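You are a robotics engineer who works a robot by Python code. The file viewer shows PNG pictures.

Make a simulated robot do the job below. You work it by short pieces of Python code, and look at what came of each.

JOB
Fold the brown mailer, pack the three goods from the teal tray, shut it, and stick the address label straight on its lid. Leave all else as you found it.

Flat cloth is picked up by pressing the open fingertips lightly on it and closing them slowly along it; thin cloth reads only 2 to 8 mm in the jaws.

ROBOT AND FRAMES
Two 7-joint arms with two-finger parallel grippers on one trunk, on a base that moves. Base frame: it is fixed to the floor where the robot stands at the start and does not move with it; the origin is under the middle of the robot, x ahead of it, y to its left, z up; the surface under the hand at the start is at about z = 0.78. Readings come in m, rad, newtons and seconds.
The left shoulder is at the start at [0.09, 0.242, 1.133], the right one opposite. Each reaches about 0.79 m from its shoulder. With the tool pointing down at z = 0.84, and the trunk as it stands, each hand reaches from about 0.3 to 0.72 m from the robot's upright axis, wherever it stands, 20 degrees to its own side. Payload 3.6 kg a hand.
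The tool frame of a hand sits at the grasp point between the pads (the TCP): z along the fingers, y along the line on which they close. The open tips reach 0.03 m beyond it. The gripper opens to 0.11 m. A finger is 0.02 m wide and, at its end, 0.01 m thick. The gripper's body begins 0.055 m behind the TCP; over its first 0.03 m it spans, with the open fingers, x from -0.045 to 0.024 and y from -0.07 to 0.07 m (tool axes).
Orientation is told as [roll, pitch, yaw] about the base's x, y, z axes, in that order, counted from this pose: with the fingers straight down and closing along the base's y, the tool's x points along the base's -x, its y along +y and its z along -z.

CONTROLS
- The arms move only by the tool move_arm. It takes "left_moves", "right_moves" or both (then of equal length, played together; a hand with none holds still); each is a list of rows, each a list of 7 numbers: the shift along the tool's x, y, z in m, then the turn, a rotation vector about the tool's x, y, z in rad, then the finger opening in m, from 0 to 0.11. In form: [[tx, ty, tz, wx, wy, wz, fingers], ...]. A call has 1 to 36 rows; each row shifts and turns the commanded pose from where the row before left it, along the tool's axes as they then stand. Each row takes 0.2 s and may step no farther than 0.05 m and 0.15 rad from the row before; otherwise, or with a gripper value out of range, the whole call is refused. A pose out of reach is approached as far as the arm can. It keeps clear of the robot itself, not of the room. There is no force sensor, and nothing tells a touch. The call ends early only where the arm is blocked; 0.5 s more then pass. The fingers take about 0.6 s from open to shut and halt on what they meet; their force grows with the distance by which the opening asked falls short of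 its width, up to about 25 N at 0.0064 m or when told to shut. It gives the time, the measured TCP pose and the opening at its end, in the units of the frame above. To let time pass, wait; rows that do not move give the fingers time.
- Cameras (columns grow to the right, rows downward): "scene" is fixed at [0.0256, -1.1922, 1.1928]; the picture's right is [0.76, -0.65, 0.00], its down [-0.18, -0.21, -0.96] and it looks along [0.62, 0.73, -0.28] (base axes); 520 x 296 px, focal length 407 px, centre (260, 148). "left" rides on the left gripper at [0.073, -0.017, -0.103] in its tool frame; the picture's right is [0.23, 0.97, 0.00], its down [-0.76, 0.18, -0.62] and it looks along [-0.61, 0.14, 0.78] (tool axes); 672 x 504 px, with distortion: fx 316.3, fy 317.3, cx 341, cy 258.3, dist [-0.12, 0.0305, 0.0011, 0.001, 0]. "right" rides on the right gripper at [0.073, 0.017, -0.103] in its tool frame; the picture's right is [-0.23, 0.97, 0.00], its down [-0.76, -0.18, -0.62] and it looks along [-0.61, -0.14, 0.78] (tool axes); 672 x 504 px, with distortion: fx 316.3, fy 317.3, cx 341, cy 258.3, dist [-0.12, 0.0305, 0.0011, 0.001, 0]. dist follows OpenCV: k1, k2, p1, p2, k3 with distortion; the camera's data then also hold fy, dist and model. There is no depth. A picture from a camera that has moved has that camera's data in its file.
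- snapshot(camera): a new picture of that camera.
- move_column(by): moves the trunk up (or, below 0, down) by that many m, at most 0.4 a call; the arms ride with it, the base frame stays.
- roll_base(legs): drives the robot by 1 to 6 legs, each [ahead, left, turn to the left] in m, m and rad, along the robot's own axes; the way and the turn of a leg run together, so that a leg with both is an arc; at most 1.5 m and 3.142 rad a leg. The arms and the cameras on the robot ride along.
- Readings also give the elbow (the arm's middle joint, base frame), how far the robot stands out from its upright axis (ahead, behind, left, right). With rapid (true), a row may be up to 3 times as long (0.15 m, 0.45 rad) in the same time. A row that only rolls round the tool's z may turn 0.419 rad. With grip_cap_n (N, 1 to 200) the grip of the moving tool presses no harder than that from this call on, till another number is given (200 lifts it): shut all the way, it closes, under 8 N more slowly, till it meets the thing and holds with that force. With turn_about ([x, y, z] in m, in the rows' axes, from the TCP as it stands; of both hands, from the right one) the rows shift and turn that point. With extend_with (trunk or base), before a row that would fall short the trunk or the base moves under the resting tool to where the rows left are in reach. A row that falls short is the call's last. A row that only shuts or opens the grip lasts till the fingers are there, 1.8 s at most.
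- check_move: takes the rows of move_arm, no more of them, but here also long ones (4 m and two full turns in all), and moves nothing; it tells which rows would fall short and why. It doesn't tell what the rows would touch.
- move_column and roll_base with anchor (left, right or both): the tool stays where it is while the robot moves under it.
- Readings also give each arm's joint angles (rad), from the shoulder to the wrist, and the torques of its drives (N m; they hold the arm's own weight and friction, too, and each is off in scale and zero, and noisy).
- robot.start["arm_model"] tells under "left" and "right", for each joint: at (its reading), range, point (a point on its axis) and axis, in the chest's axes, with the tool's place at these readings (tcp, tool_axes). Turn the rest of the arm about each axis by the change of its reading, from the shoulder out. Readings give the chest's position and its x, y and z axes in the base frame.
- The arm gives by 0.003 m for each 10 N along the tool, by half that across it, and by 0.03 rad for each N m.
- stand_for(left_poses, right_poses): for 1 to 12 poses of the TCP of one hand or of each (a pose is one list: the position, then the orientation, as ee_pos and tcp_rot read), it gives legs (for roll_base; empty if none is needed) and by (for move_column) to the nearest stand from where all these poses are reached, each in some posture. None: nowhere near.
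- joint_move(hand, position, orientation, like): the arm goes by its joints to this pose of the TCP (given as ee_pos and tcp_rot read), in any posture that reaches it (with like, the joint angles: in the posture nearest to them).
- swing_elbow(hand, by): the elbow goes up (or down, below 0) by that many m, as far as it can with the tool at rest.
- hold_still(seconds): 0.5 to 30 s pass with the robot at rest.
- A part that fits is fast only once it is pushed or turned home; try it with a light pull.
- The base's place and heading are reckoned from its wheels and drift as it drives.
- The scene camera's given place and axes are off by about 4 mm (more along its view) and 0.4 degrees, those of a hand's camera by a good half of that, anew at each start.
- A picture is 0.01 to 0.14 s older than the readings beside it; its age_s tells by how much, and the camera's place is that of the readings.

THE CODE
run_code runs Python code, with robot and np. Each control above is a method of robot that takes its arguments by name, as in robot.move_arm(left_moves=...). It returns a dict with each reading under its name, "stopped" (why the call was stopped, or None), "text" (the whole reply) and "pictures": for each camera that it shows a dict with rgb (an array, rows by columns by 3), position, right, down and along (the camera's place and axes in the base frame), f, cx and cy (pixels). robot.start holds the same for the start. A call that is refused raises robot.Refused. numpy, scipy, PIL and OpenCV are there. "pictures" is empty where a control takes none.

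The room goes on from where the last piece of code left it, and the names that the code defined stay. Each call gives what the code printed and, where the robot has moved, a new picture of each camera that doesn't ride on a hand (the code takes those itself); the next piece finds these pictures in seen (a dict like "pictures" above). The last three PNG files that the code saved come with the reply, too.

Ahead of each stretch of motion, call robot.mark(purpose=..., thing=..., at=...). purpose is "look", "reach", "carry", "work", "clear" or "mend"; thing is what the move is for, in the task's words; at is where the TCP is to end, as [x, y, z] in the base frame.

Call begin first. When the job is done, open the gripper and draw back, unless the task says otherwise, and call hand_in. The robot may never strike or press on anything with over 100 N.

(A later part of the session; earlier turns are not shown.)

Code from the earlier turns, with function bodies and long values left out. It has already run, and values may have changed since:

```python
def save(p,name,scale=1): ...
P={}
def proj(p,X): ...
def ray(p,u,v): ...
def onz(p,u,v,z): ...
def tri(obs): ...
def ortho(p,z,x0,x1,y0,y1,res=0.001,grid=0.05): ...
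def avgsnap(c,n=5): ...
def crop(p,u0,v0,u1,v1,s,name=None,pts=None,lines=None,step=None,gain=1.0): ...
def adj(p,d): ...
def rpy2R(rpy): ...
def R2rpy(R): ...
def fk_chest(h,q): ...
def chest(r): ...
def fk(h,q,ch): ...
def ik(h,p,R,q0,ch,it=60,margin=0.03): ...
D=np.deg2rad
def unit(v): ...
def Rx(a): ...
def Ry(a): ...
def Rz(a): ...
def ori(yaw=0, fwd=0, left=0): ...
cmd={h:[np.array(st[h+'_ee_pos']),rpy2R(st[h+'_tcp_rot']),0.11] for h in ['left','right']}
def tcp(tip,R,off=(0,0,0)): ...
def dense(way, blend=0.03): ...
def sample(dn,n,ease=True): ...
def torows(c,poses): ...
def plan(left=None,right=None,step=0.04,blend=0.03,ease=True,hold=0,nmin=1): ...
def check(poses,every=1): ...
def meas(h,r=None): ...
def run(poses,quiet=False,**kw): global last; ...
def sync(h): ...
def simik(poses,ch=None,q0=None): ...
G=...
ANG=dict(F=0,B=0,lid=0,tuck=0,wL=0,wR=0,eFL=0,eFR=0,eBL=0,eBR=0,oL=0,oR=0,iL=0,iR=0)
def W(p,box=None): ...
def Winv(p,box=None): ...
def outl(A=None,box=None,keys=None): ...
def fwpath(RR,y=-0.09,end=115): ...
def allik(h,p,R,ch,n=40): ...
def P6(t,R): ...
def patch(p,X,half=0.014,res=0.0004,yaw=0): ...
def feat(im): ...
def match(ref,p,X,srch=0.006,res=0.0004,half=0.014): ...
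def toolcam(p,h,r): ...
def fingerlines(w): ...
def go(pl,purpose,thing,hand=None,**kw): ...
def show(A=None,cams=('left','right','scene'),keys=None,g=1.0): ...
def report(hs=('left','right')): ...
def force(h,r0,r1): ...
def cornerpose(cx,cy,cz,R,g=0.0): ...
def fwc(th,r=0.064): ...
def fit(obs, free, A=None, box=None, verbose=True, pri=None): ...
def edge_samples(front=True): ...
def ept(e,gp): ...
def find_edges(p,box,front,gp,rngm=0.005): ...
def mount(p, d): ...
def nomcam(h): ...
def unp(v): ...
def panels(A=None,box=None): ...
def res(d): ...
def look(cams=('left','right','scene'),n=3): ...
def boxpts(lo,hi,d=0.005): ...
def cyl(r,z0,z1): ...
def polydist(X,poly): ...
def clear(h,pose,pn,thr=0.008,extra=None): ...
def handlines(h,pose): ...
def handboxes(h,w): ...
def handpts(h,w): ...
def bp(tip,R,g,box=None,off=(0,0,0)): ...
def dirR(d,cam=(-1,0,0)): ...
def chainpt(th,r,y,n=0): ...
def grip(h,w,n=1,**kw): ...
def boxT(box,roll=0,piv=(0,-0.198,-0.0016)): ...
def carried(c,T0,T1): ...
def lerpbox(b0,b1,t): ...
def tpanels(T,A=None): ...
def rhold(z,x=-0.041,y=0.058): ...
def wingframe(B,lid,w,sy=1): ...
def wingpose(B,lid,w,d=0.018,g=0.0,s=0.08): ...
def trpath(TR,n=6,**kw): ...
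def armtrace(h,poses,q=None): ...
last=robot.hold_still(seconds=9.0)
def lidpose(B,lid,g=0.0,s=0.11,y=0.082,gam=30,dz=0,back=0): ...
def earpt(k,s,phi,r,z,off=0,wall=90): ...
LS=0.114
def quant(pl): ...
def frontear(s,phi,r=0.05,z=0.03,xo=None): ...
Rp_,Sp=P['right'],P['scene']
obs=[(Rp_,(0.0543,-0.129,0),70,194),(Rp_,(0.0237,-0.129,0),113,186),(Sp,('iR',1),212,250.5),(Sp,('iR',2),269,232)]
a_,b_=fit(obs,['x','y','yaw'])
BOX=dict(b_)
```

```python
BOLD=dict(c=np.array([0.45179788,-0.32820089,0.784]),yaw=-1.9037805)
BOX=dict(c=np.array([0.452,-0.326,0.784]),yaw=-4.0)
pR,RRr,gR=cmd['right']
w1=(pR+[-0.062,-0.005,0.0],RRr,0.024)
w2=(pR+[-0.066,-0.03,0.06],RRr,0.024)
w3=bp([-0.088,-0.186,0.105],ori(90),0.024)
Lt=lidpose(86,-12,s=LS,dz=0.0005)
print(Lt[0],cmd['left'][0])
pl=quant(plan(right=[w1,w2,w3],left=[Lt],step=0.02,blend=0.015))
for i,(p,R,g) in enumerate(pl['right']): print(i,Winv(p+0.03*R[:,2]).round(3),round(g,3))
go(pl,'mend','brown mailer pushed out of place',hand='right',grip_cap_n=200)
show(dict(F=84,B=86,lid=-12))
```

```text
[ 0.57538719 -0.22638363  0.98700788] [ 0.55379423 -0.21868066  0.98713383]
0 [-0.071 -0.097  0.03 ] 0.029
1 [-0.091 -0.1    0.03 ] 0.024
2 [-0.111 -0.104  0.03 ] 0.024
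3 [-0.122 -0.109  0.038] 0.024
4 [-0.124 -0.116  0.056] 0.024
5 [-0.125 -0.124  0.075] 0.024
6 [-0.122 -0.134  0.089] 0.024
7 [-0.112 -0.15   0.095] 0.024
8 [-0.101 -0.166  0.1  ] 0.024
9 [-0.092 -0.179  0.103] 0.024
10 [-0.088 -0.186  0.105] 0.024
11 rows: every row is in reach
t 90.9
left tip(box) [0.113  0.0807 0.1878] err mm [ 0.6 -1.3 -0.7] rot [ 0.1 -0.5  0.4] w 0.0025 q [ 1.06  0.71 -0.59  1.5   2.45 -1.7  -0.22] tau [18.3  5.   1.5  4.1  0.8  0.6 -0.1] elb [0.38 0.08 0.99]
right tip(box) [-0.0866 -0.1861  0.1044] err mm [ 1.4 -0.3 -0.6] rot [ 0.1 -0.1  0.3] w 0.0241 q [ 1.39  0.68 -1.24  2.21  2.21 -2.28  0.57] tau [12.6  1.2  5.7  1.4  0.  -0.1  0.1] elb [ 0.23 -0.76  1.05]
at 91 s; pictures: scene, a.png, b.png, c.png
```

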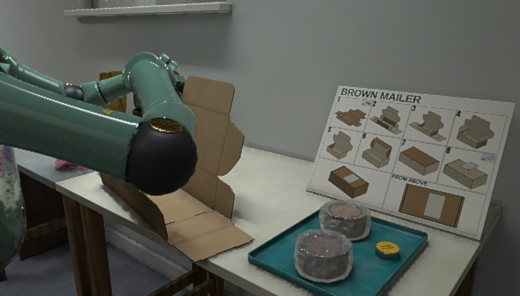

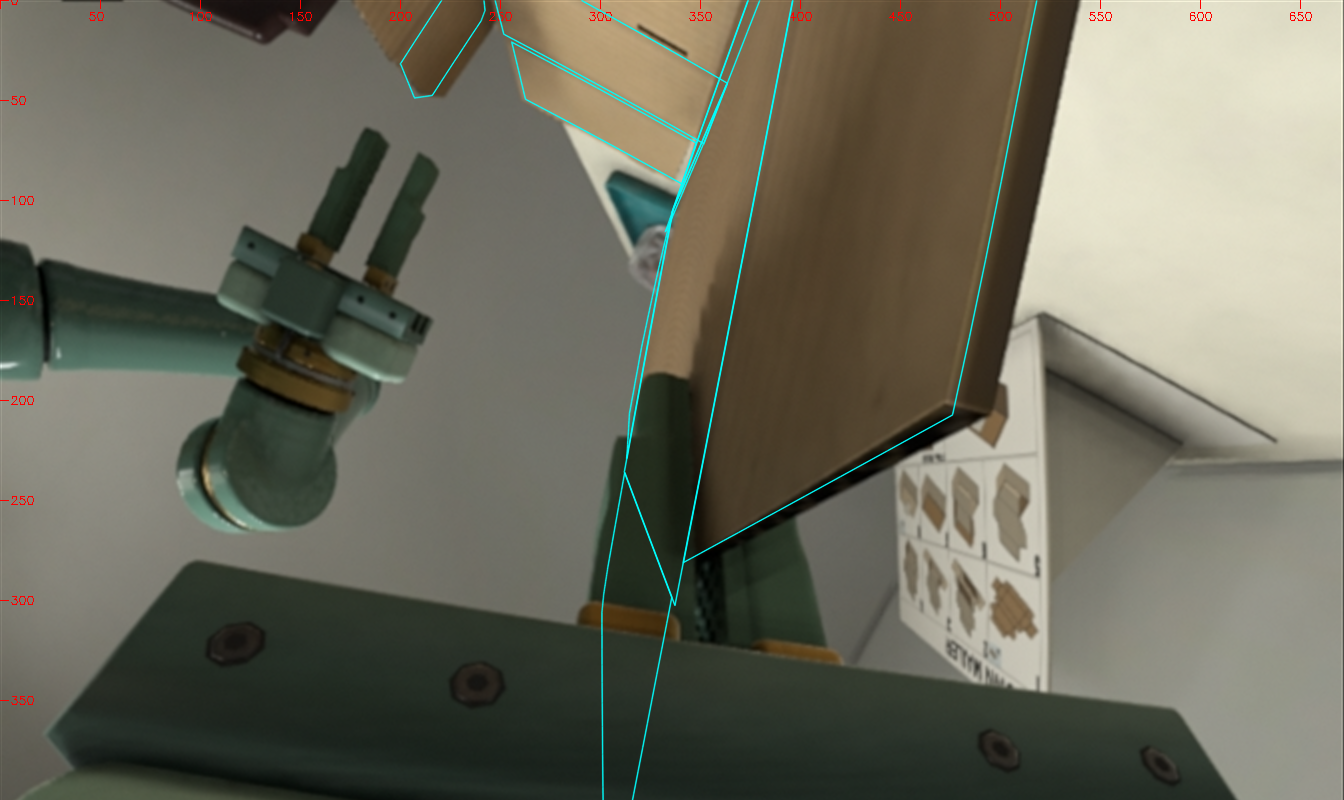

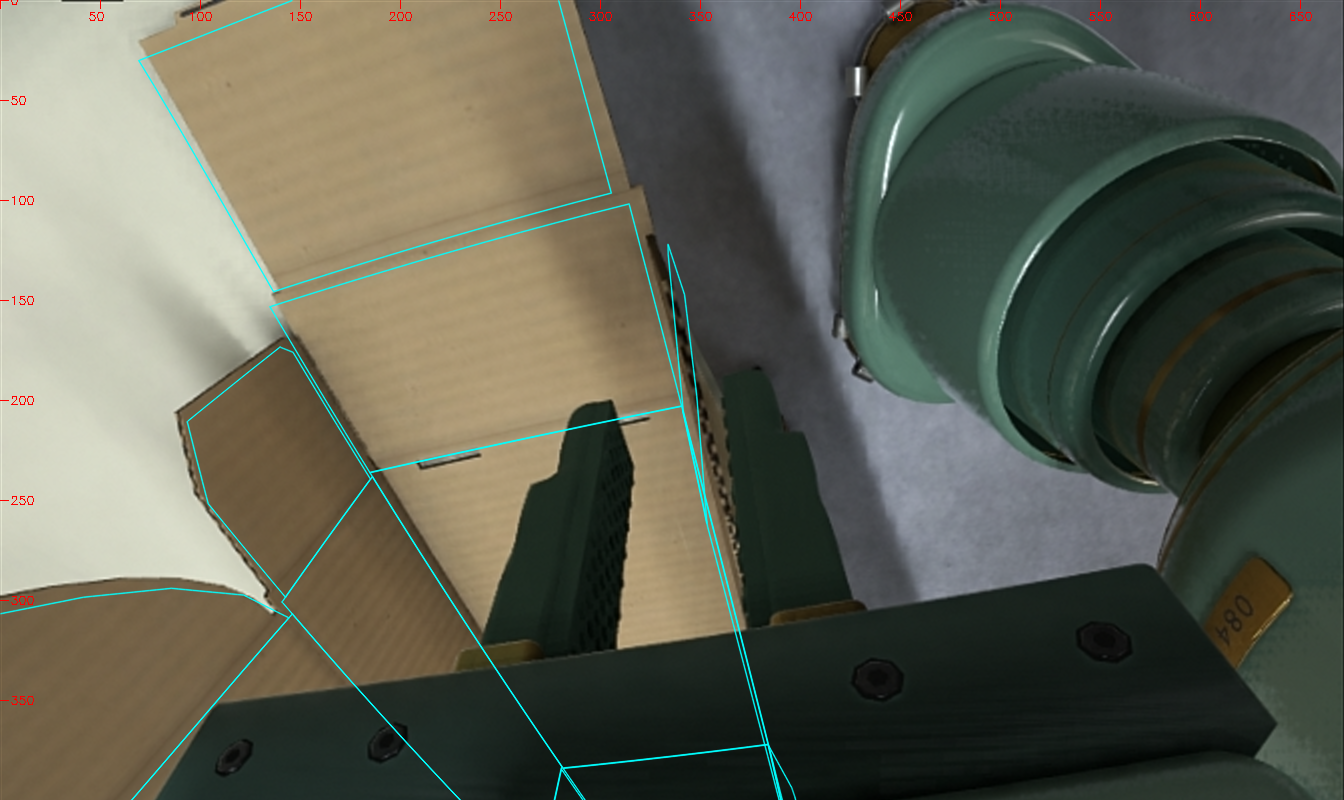

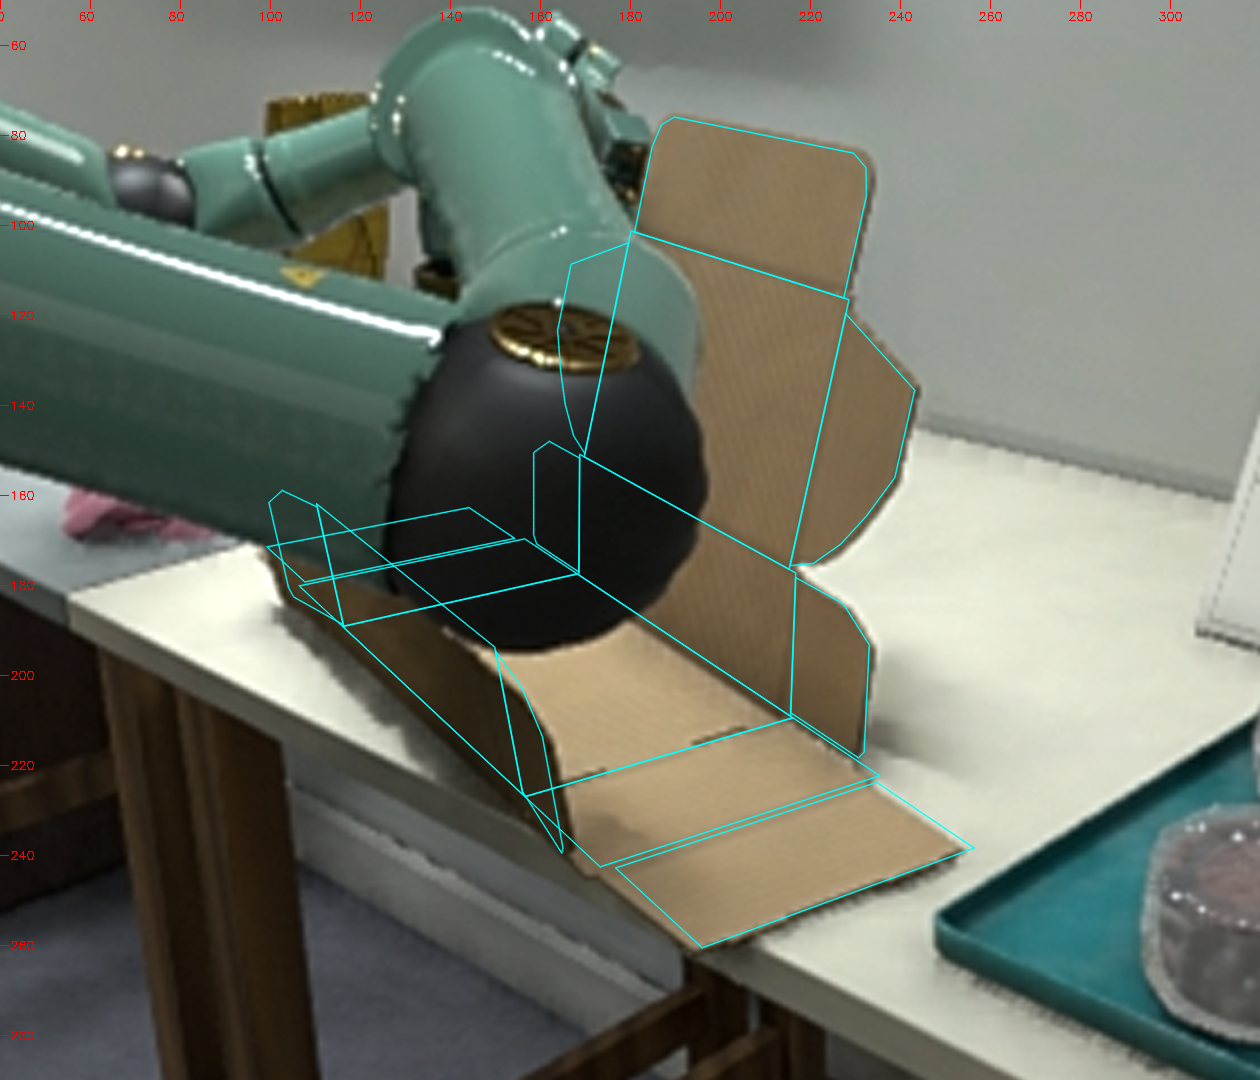

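```python
crop(P['right'],260,60,420,330,4,'a.png',gain=1.3)
crop(P['right'],50,0,260,330,3.5,'b.png',gain=1.1)
crop(P['left'],160,0,380,130,6,'c.png',gain=1.2)
```

```text
at 91 s; pictures: a.png, b.png, c.png
```

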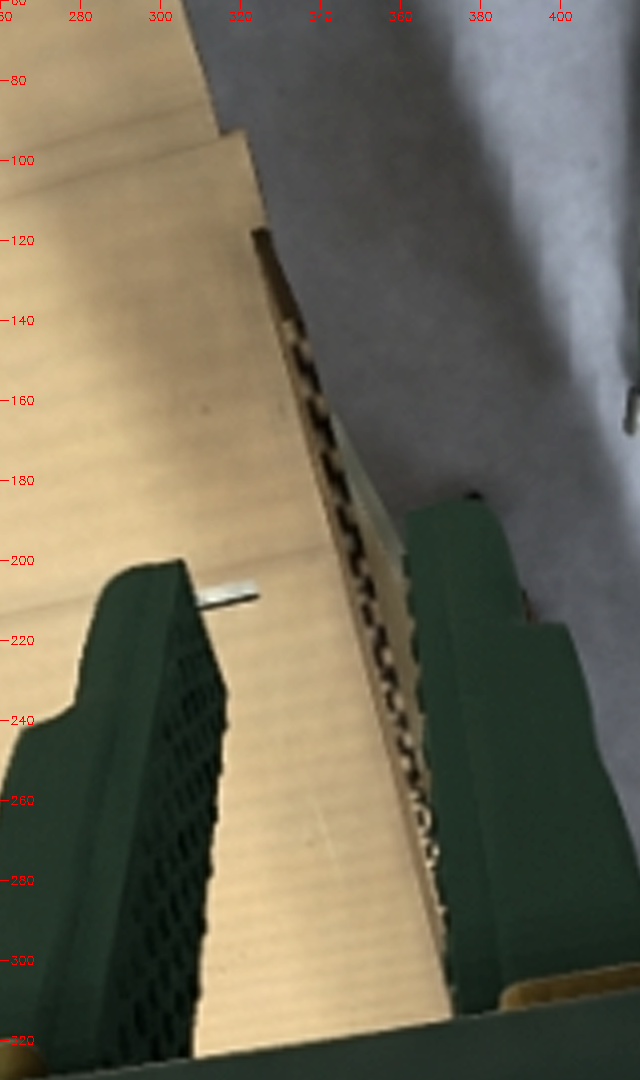

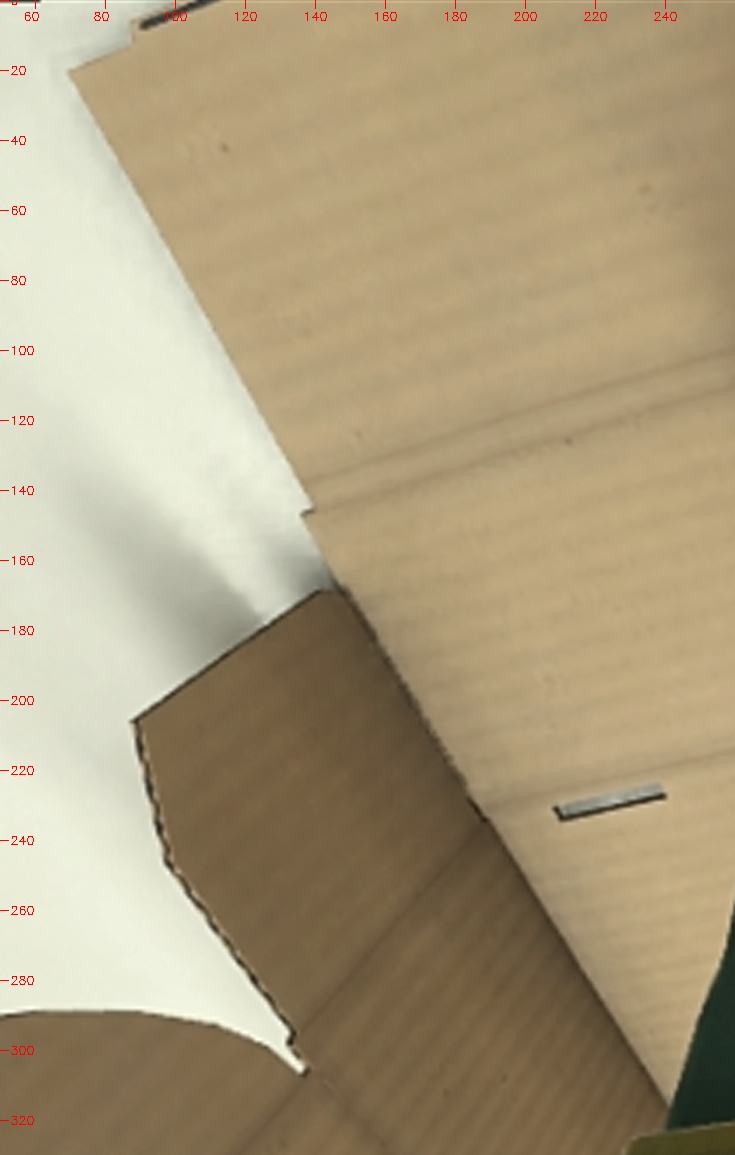

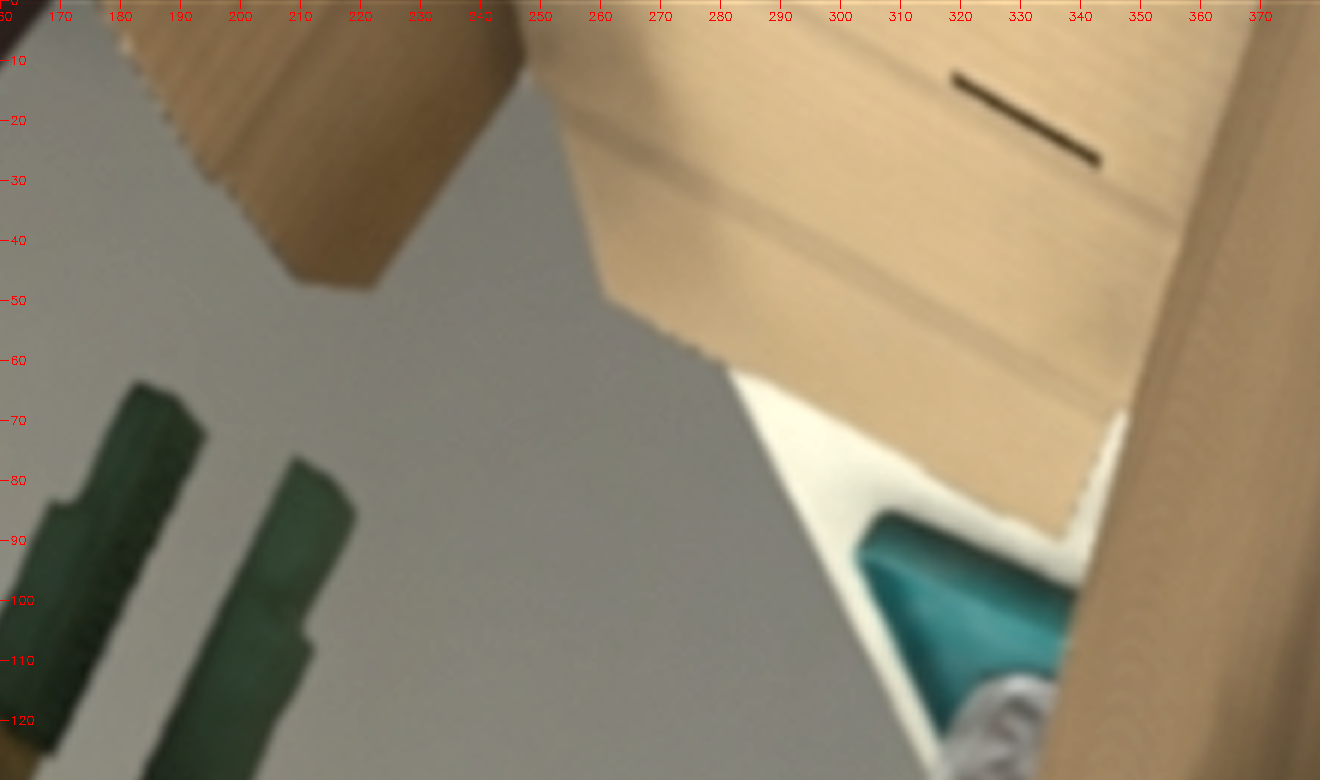

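```python
Rp=P['right'];Lp=P['left']
obs=[(Rp,('iR',2),69.5,20.3),(Rp,('oR',2),136,146.8),(Rp,('oR',1),321,92.5),
(Rp,(0.0543,-0.1268,0),209.7,234.5),(Rp,(0.0237,-0.1268,0),240,227.5),(Rp,(-0.0543,-0.1268,0),324.5,209.2),
(Rp,('eBR',3),88.5,205.5),(Rp,('eBR',4),97.5,246),(Rp,('eBR',5),133.5,295),(Rp,('eBR',2),141,168.5),
(Rp,('eFR',2),325,117.5),(Rp,('eFR',3),333,140),(Rp,('eFR',4,5),352,205),(Rp,('F',1,2),366,265)]
obsL=[(Lp,('iR',1),260.7,49.3),(Lp,('iR',2),337,90.3),(Lp,('eFR',4),209.5,47),(Lp,('eFR',3),222,48.3),(Lp,('eFR',5),197,29.5),(Lp,(0.0237,-0.129,0),318.7,13),(Lp,(0.0543,-0.129,0),343.3,27)]
a_,b_=fit(obs,['x','y','yaw','F','B','eFR','eBR'],dict(F=84,B=86,eFR=0))
a_,b_=fit(obs,['x','y','z','yaw','F','B','eFR','eBR'],dict(F=84,B=86,eFR=0))
a_,b_=fit(obs+obsL,['x','y','z','yaw','F','B','eFR','eBR','oR'],dict(F=84,B=86,eFR=0))
a_,b_=fit(obs+obsL,['x','y','z','yaw','F','B','eFR','eBR'],dict(F=84,B=86,eFR=0))
```

```text
c [ 0.4463 -0.3298  0.784 ] yaw -3.85 {'F': np.float64(82.1), 'B': np.float64(78.6), 'eFR': np.float64(0.6), 'eBR': np.float64(0.9)} res [[0.9, 0.1], [0.9, 0.0], [-1.6, 1.1], [0.4, -1.4], [0.0, -1.0], [-1.1, -0.3], [-0.6, 0.1], [-1.1, 1.2], [1.6, -0.6], [1.2, -1.2], [-0.5, -0.6], [0.7, 0.3], [-0.8, 0.0], [0.3, 0.0]]
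c [ 0.4458 -0.3301  0.7852] yaw -3.87 {'F': np.float64(82.3), 'B': np.float64(79.0), 'eFR': np.float64(0.8), 'eBR': np.float64(1.3)} res [[-0.1, -0.8], [0.5, 0.0], [-1.0, 0.9], [0.3, -1.1], [0.1, -0.6], [-0.6, 0.0], [-0.6, 0.3], [-1.0, 1.7], [1.7, 0.1], [1.2, -1.2], [-0.3, -0.6], [0.6, 0.5], [-0.8, 0.0], [0.4, 0.0]]
c [ 0.4466 -0.3293  0.7823] yaw -3.88 {'F': np.float64(82.3), 'B': np.float64(77.7), 'eFR': np.float64(0.5), 'eBR': np.float64(0.1), 'oR': np.float64(0.8)} res [[0.6, 1.1], [1.4, 0.4], [-1.6, 1.9], [1.0, -2.0], [0.5, -1.5], [-1.0, -0.7], [-0.7, -0.2], [-1.2, 0.5], [1.7, -1.7], [1.3, -1.2], [-0.3, -0.4], [0.5, 0.4], [-1.1, 0.0], [-0.2, 0.0], [-0.6, 0.2], [0.8, 1.1], [-1.3, 2.4], [-2.3, 1.7], [-1.2, -0.7], [0.4, 0.7], [0.6, 0.8]]
c [ 0.4467 -0.3295  0.7828] yaw -3.83 {'F': np.float64(82.1), 'B': np.float64(78.1), 'eFR': np.float64(0.4), 'eBR': np.float64(0.5)} res [[2.1, 1.0], [1.5, 0.1], [-1.9, 1.4], [0.6, -1.8], [0.1, -1.3], [-1.3, -0.6], [-0.6, -0.0], [-1.1, 0.8], [1.6, -1.3], [1.2, -1.2], [-0.5, -0.5], [0.6, 0.2], [-1.1, 0.0], [-0.2, 0.0], [0.0, -0.6], [1.4, 0.3], [-1.5, 2.8], [-2.5, 2.1], [-1.3, -0.2], [0.3, 1.2], [0.5, 1.3]]
at 91 s; pictures: none, as the robot has not moved
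```

```python
BOX=dict(c=np.array([0.4461,-0.3298,0.784]),yaw=-3.85)
ANG.update(F=82.2,B=78.6,lid=-4.6,eFR=0.6,eBR=1,eFL=-8)
def earframe(k,s,phi,wall=None):
    wall=ANG[k] if wall is None else wall
    sx=-1 if k=='F' else 1;sy=1 if s=='L' else -1
    o=np.array([sx*G['a'],sy*G['be'],-0.0008]);up=np.array([sx*np.cos(D(wall)),0,np.sin(D(wall))]);n=np.array([-sx*np.sin(D(wall)),0,np.cos(D(wall))]);e=np.array([0,sy,0.])
    u=np.cos(D(phi))*e+np.sin(D(phi))*n;m=-np.sin(D(phi))*e+np.cos(D(phi))*n
    return o,up,u,m
def earpose(k,s,phi,g=0.0,r=0.058,z=0.042,tilt=0,cam=1,back=0,wall=None,side=0,box=None):
    o,up,u,m=earframe(k,s,phi,wall);d=-up*np.cos(D(tilt))-u*np.sin(D(tilt))
    return bp(o+u*r+up*z-back*d+side*m,dirR(d,cam*(u*np.cos(D(tilt))-up*np.sin(D(tilt)))),g,box=box)
ps=[earpose('F','R',ph) for ph in range(0,156,15)]+[earpose('F','R',155)]
for ph,q in zip(list(range(0,156,15))+[155],ps):
    pn=panels(dict(eFR=ph));pn.pop('eFR');print(ph,clear('right',(q[0],q[1],0.003),pn,0.015))
armtrace('right',ps)
print()
for tilt in (30,40):
  phs=list(range(0,156,15))+[155]
  ps=[earpose('B','R',ph,r=0.05,z=0.05,tilt=tilt,cam=-1) for ph in phs]
  for ph,q in zip(phs,ps):
    pn=panels(dict(eBR=ph,eFR=85));pn.pop('eBR');print(tilt,ph,clear('right',(q[0],q[1],0.003),pn,0.015))
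  armtrace('right',ps[::-1][::1],q=ik('right',*earpose('F','R',90)[:2],np.array(last['right_joint angles']),chest(last))[0])
print({k:v for k,v in zip(range(7),[j['range'] for j in robot.start['arm_model']['right']['joints']])} if 'joints' in robot.start['arm_model']['right'] else robot.start['arm_model']['right'])
```

```text
0 {}
15 {}
30 {}
45 {}
60 {}
75 {}
90 {}
105 {}
120 {}
135 {}
150 {'fM-F': 10}
155 {'fM-F': 5}
[ 1.09  0.71 -1.17  2.27  1.8  -2.23  0.45] 0.0 elb [ 0.19 -0.76  0.98] wr [ 0.32 -0.51  1.04]
[ 1.09  0.68 -1.14  2.22  1.81 -2.25  0.16] 0.0 elb [ 0.2  -0.76  0.98] wr [ 0.34 -0.51  1.04]
[ 1.09  0.63 -1.12  2.17  1.82 -2.28 -0.11] 0.0 elb [ 0.21 -0.75  0.98] wr [ 0.35 -0.51  1.05]
[ 1.09  0.58 -1.1   2.12  1.83 -2.32 -0.36] 0.0 elb [ 0.22 -0.73  0.97] wr [ 0.36 -0.5   1.05]
[ 1.09  0.52 -1.09  2.07  1.84 -2.36 -0.61] 0.0 elb [ 0.23 -0.72  0.97] wr [ 0.37 -0.49  1.05]
[ 1.09  0.47 -1.08  2.04  1.85 -2.4  -0.84] 0.0 elb [ 0.24 -0.71  0.96] wr [ 0.38 -0.47  1.05]
[ 1.08  0.41 -1.08  2.01  1.86 -2.45 -1.06] 0.0 elb [ 0.24 -0.69  0.96] wr [ 0.38 -0.46  1.05]
[ 1.07  0.36 -1.08  2.    1.87 -2.49 -1.27] 0.0 elb [ 0.25 -0.68  0.95] wr [ 0.38 -0.44  1.05]
[ 1.06  0.32 -1.08  2.    1.88 -2.54 -1.47] 0.0 elb [ 0.25 -0.66  0.94] wr [ 0.38 -0.43  1.05]
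[ 1.04  0.29 -1.09  2.01  1.9  -2.6  -1.66] 0.0 elb [ 0.25 -0.65  0.94] wr [ 0.37 -0.42  1.05]
[ 1.02  0.27 -1.1   2.04  1.93 -2.65 -1.84] 0.0 elb [ 0.25 -0.65  0.93] wr [ 0.36 -0.41  1.05]
[ 1.01  0.26 -1.11  2.05  1.94 -2.67 -1.9 ] 0.0001 elb [ 0.25 -0.65  0.93] wr [ 0.35 -0.4   1.05]

30 0 {'body-wR': 12, 'cam-wR': 1}
30 15 {'cam-wR': 0}
30 30 {'cam-wR': 1}
30 45 {'cam-wR': 6}
30 60 {}
30 75 {}
30 90 {}
30 105 {}
30 120 {}
30 135 {'body-lid': 11}
30 150 {'fM-B': 10, 'fM-lid': 13, 'body-lid': 0}
30 155 {'fM-B': 7, 'fM-lid': 9, 'body-lid': 0}
[ 1.44 -0.08 -1.44  1.19  2.03 -2.63  0.07] 0.0 elb [ 0.33 -0.55  1.04] wr [ 0.5  -0.32  1.03]
[ 1.42 -0.04 -1.42  1.28  2.01 -2.64  0.02] 0.0 elb [ 0.33 -0.56  1.03] wr [ 0.49 -0.33  1.03]
[ 1.33  0.08 -1.33  1.52  1.91 -2.66 -0.17] 0.0002 elb [ 0.31 -0.6   1.01] wr [ 0.46 -0.35  1.04]
[ 1.2   0.17 -1.2   1.71  1.78 -2.66 -0.45] 0.0001 elb [ 0.29 -0.62  0.97] wr [ 0.43 -0.38  1.05]
[ 1.05  0.23 -1.02  1.85  1.63 -2.61 -0.85] 0.0 elb [ 0.26 -0.64  0.94] wr [ 0.41 -0.42  1.05]
[ 0.94  0.29 -0.87  1.94  1.53 -2.47 -1.3 ] 0.0 elb [ 0.23 -0.65  0.92] wr [ 0.4  -0.46  1.05]
[ 0.88  0.34 -0.75  1.95  1.52 -2.31 -1.73] 0.0 elb [ 0.21 -0.67  0.91] wr [ 0.41 -0.5   1.05]
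[ 0.85  0.38 -0.65  1.9   1.59 -2.21 -2.13] 0.0 elb [ 0.2  -0.68  0.91] wr [ 0.42 -0.54  1.05]
[ 0.86  0.39 -0.57  1.79  1.7  -2.17 -2.48] 0.0 elb [ 0.21 -0.68  0.91] wr [ 0.44 -0.57  1.04]
[ 0.9   0.37 -0.53  1.63  1.84 -2.19 -2.8 ] 0.0002 elb [ 0.22 -0.68  0.92] wr [ 0.47 -0.6   1.03]
[ 0.91  0.17 -0.3   1.41  1.96 -2.57 -2.97] 0.0001 elb [ 0.24 -0.63  0.92] wr [ 0.51 -0.62  1.03]
[ 1.01  0.12 -0.28  1.23  2.18 -2.83 -2.97] 0.0189 elb [ 0.26 -0.62  0.94] wr [ 0.54 -0.62  1.03]
40 0 {'cam-wR': 5}
40 15 {'cam-wR': 8}
40 30 {'cam-wR': 14}
40 45 {}
40 60 {}
40 75 {}
40 90 {}
40 105 {}
40 120 {}
40 135 {}
40 150 {'fM-B': 11, 'body-lid': 0}
40 155 {'fM-B': 7, 'fM-lid': 11, 'body-B': 6, 'body-lid': 0}
[ 1.47 -0.14 -1.57  1.16  2.05 -2.7   0.17] 0.0001 elb [ 0.33 -0.53  1.04] wr [ 0.49 -0.29  1.01]
[ 1.46 -0.09 -1.55  1.28  2.02 -2.7   0.13] 0.0 elb [ 0.33 -0.55  1.04] wr [ 0.47 -0.3   1.02]
[ 1.36  0.05 -1.46  1.56  1.88 -2.72 -0.04] 0.0 elb [ 0.32 -0.59  1.01] wr [ 0.43 -0.32  1.02]
[ 1.19  0.17 -1.28  1.79  1.65 -2.71 -0.37] 0.0 elb [ 0.29 -0.62  0.97] wr [ 0.4  -0.36  1.03]
[ 1.05  0.28 -1.13  1.96  1.39 -2.49 -0.87] 0.0 elb [ 0.25 -0.65  0.94] wr [ 0.38 -0.41  1.03]
[ 1.    0.42 -1.06  2.06  1.28 -2.18 -1.33] 0.0 elb [ 0.23 -0.69  0.94] wr [ 0.37 -0.46  1.04]
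[ 0.97  0.55 -0.98  2.08  1.28 -1.88 -1.78] 0.0 elb [ 0.2  -0.72  0.94] wr [ 0.37 -0.51  1.03]
[ 0.95  0.64 -0.91  2.02  1.39 -1.65 -2.22] 0.0 elb [ 0.19 -0.75  0.95] wr [ 0.39 -0.55  1.03]
[ 0.95  0.67 -0.85  1.88  1.6  -1.55 -2.67] 0.0 elb [ 0.18 -0.75  0.96] wr [ 0.41 -0.59  1.02]
[ 0.79  0.4  -0.43  1.69  1.78 -2.   -2.97] 0.0001 elb [ 0.19 -0.69  0.91] wr [ 0.45 -0.63  1.02]
[ 0.83  0.    0.02  1.43  1.97 -2.79 -2.96] 0.0 elb [ 0.23 -0.59  0.9 ] wr [ 0.49 -0.65  1.01]
[ 0.96  0.1  -0.15  1.23  2.23 -2.83 -2.97] 0.0276 elb [ 0.26 -0.62  0.93] wr [ 0.53 -0.65  1.01]
{'at': [1.93592, 1.09938, -1.49837, 2.23158, -2.08881, 2.09771, -2.7098], 'range': [[-1.15192, 2.96706], [-0.40143, 2.56563], [-2.56563, 2.56563], [0.03491, 2.51327], [-2.86234, 2.86234], [-2.86234, 2.86234], [-3.00197, 3.00197]], 'point': [[0.0193, -0.1736, 0.0002], [0.0193, -0.2416, 0.0002], [0.059, -0.325, 0.0154], [0.1751, -0.5064, 0.0621], [0.2337, -0.4354, 0.0916], [0.307, -0.2583, 0.1316], [0.3178, -0.2583, 0.0777]], 'axis': [[0.0, -1.0, 0.0001], [0.3576, -0.0001, -0.9339], [0.4241, -0.8909, 0.1625], [-0.4168, -0.0328, 0.9084], [0.3744, 0.9044, 0.2044], [-0.2571, 0.7864, -0.5616], [0.1964, 0.0, -0.9805]], 'slides': [False, False, False, False, False, False, False], 'tcp': [0.3444, -0.2583, -0.0547], 'tool_axes': [[-0.9805, 0.0, -0.1964], [0.0, 1.0, 0.0], [0.1964, 0.0, -0.9805]]}
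at 91 s; pictures: none, as the robot has not moved
```

```python
w1=earpose('F','R',0.6,g=0.024,back=0.04);w2=earpose('F','R',0.6,g=0.024)
pl=plan(right=[w1,w2],step=0.025,blend=0.015)
for i,(p,R,g) in enumerate(pl['right']): print(i,Winv(p+0.03*R[:,2]).round(4),round(g,3))
go(pl,'reach','front right ear of the mailer')
show(cams=('left','right'))
```

```text
0 [-0.0838 -0.1842  0.0964] 0.024
1 [-0.0847 -0.1887  0.0773] 0.024
2 [-0.0818 -0.1892  0.0535] 0.024
3 [-0.0801 -0.1892  0.0409] 0.024
4 rows: every row is in reach
t 92.5
right tip(box) [-0.0781 -0.1884  0.0416] err mm [2.2 0.6 0.7] rot [0.1 0.3 0. ] w 0.0241 q [ 1.1   0.7  -1.18  2.26  1.8  -2.23  0.44] tau [11.6  2.7  5.2  2.8 -0.1 -0.1  0.1] elb [ 0.2  -0.76  0.98]
at 93 s; pictures: scene, a.png, b.png
```

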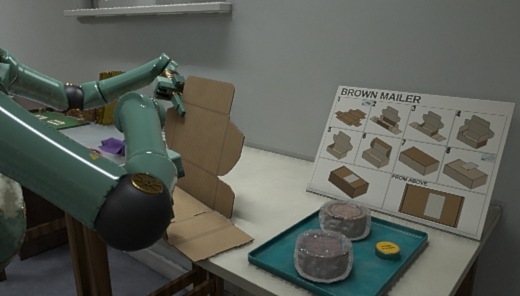

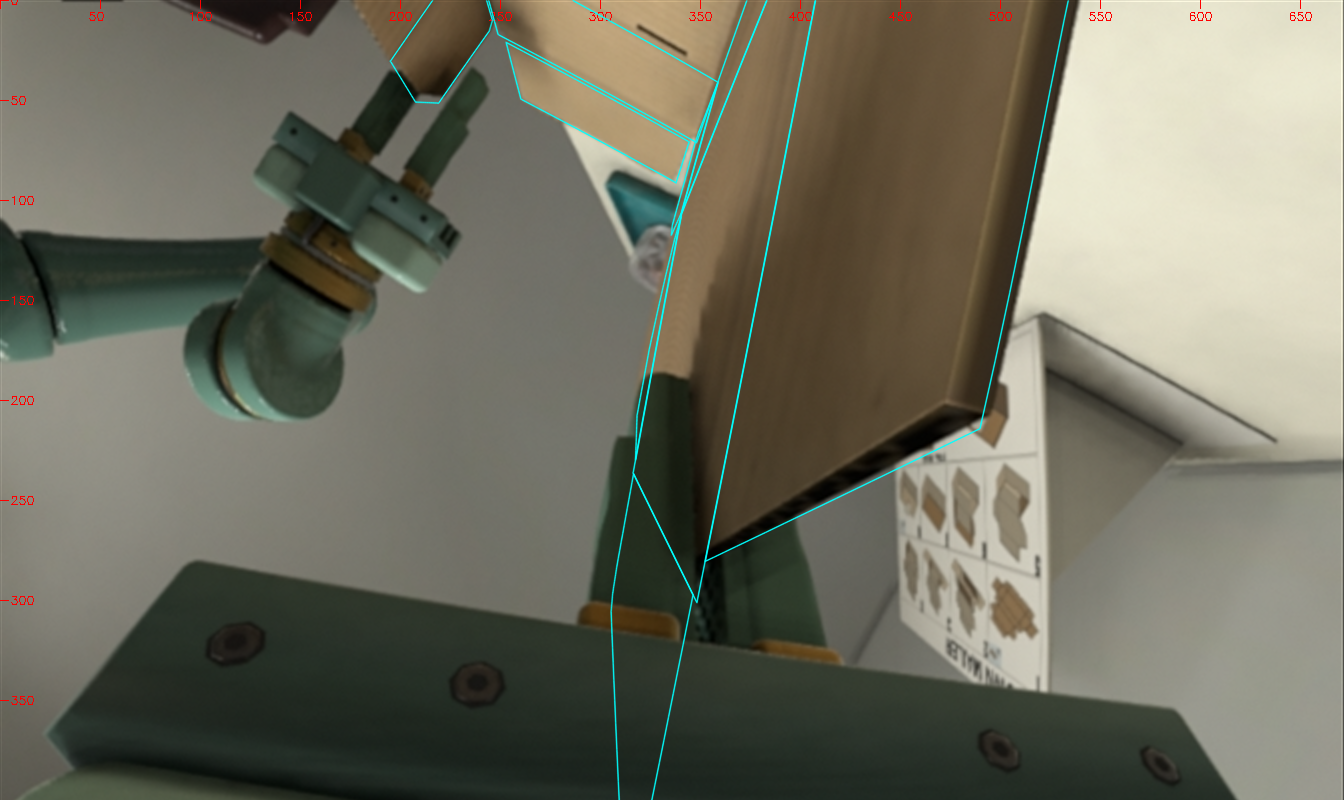

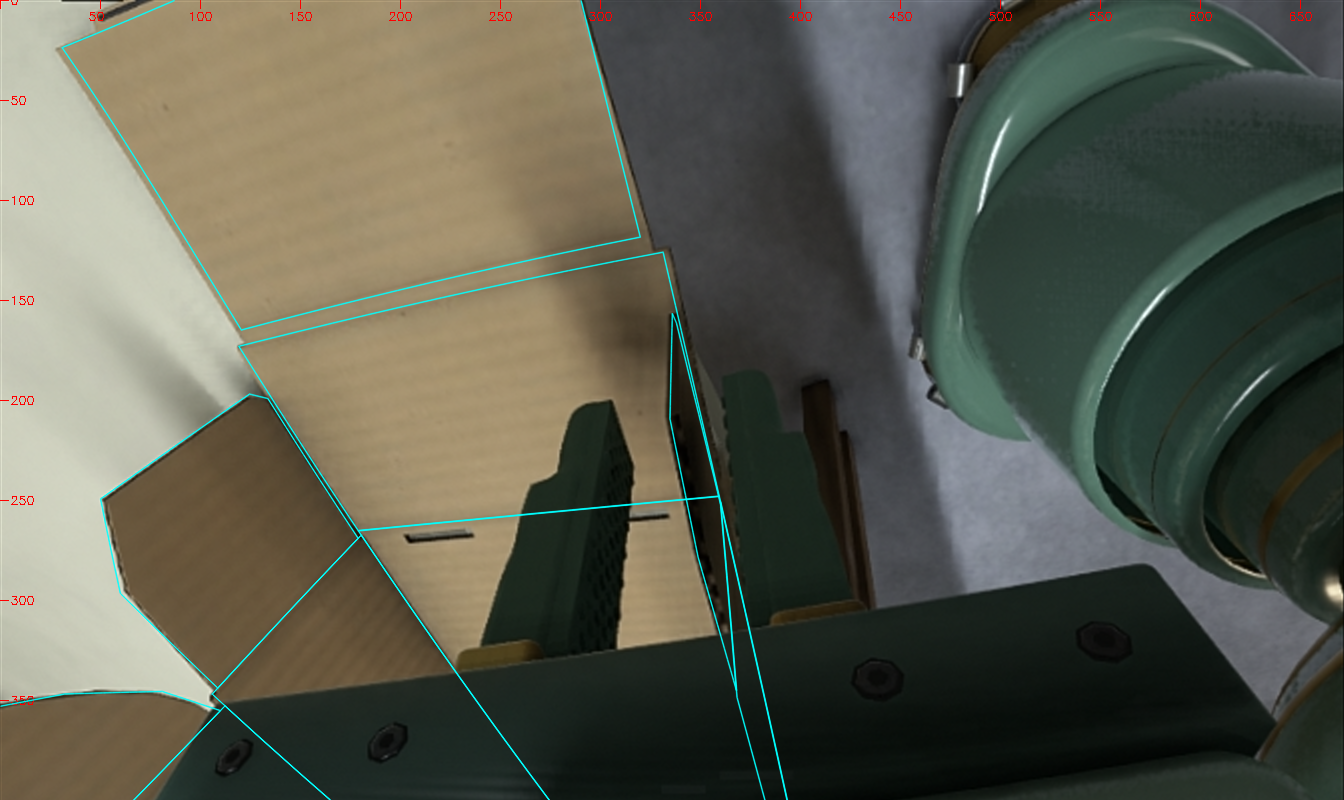

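```python
robot.mark(purpose='work',thing='front right ear of the mailer',at=[float(x) for x in cmd['right'][0]])
grip('right',0.0)
pl=plan(right=[earpose('F','R',ph) for ph in np.arange(5,76,5)],step=0.04,blend=0.004)
go(pl,'work','front right ear of the mailer')
show(dict(eFR=75))
```

```text
t 93.1
right tip(box) [-0.0792 -0.1884  0.0416] err mm [1.  0.9 0.7] rot [-0.3 -0.   0.2] w 0.0023 q [ 1.1   0.7  -1.18  2.27  1.8  -2.23  0.44] tau [10.7  1.8  5.4  2.2 -0.3 -0.1  0.1] elb [ 0.2  -0.76  0.99]
11 rows: every row is in reach
t 95.7
right tip(box) [-0.0264 -0.1444  0.0483] err mm [-1.   1.9 -0.1] rot [0.  0.3 0.1] w 0.0023 q [ 1.08  0.46 -1.08  2.03  1.85 -2.41 -0.84] tau [12.4  1.3  5.4  3.1 -0.6 -0.2  0. ] elb [ 0.24 -0.7   0.96]
at 96 s; pictures: scene, a.png, b.png, c.png
```

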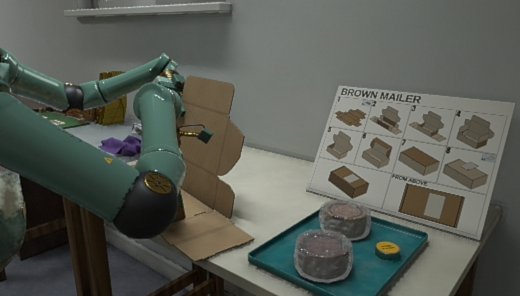

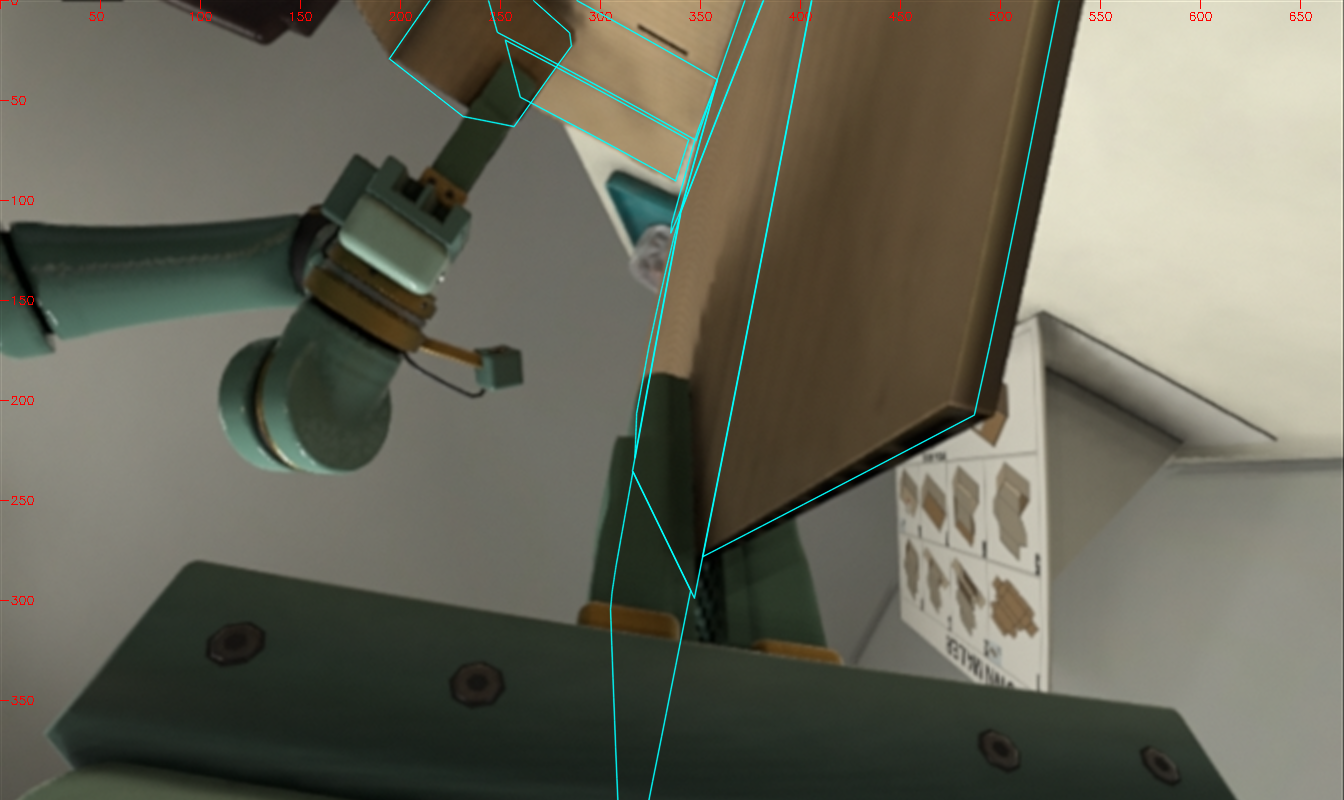

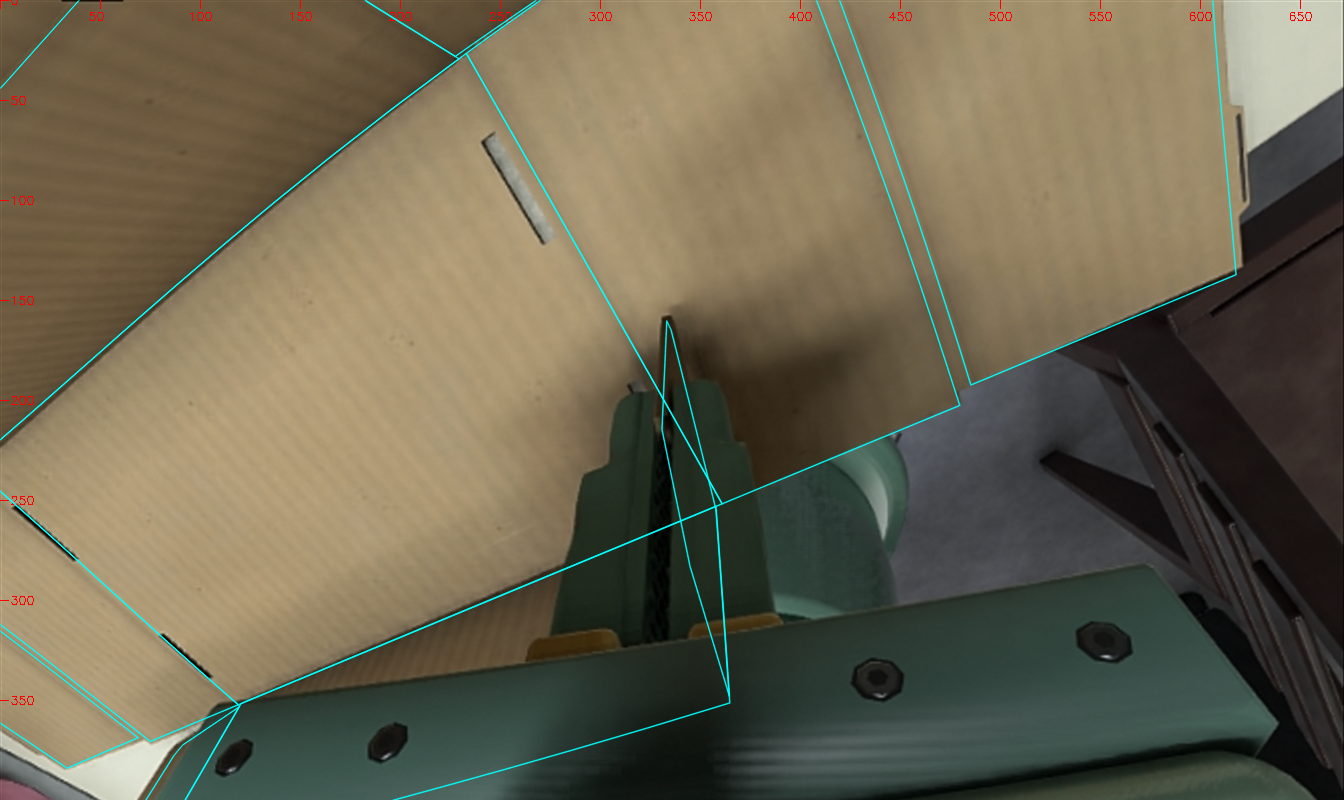

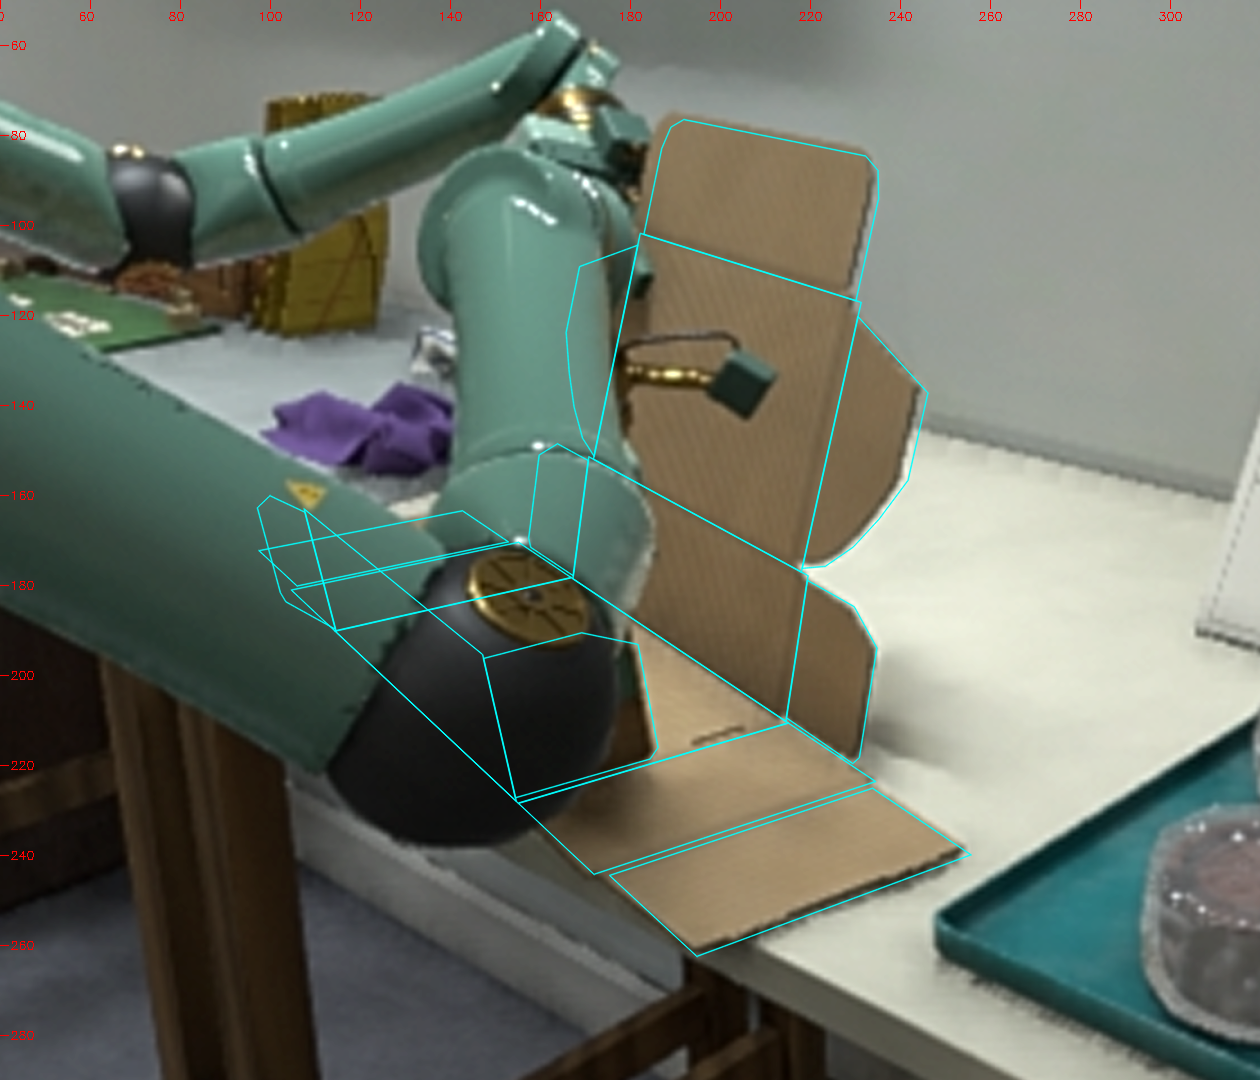

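```python
pl=plan(right=[earpose('F','R',ph) for ph in list(np.arange(80,151,5))+[153]],step=0.04,blend=0.004)
go(pl,'work','front right ear of the mailer')
last=robot.hold_still(seconds=4.0);report(('right',))
show(dict(eFR=153))
```

```text
12 rows: every row is in reach
t 98.4
right tip(box) [-0.0566 -0.078   0.044 ] err mm [-1.8  1.6 -0.4] rot [ 0.2  0.1 -0.3] w 0.0023 q [ 1.13  0.31 -1.22  2.05  1.86 -2.44 -1.96] tau [12.7 -1.4  4.6  2.9 -0.1 -0.2  0.1] elb [ 0.26 -0.66  0.96]
right tip(box) [-0.0563 -0.0779  0.044 ] err mm [-1.5  1.6 -0.4] rot [ 0.3  0.1 -0.3] w 0.0023 q [ 1.13  0.31 -1.22  2.05  1.86 -2.44 -1.96] tau [12.4 -0.8  5.1  3.  -0.3 -0.2  0. ] elb [ 0.26 -0.66  0.96]
at 103 s; pictures: scene, a.png, b.png, c.png
```

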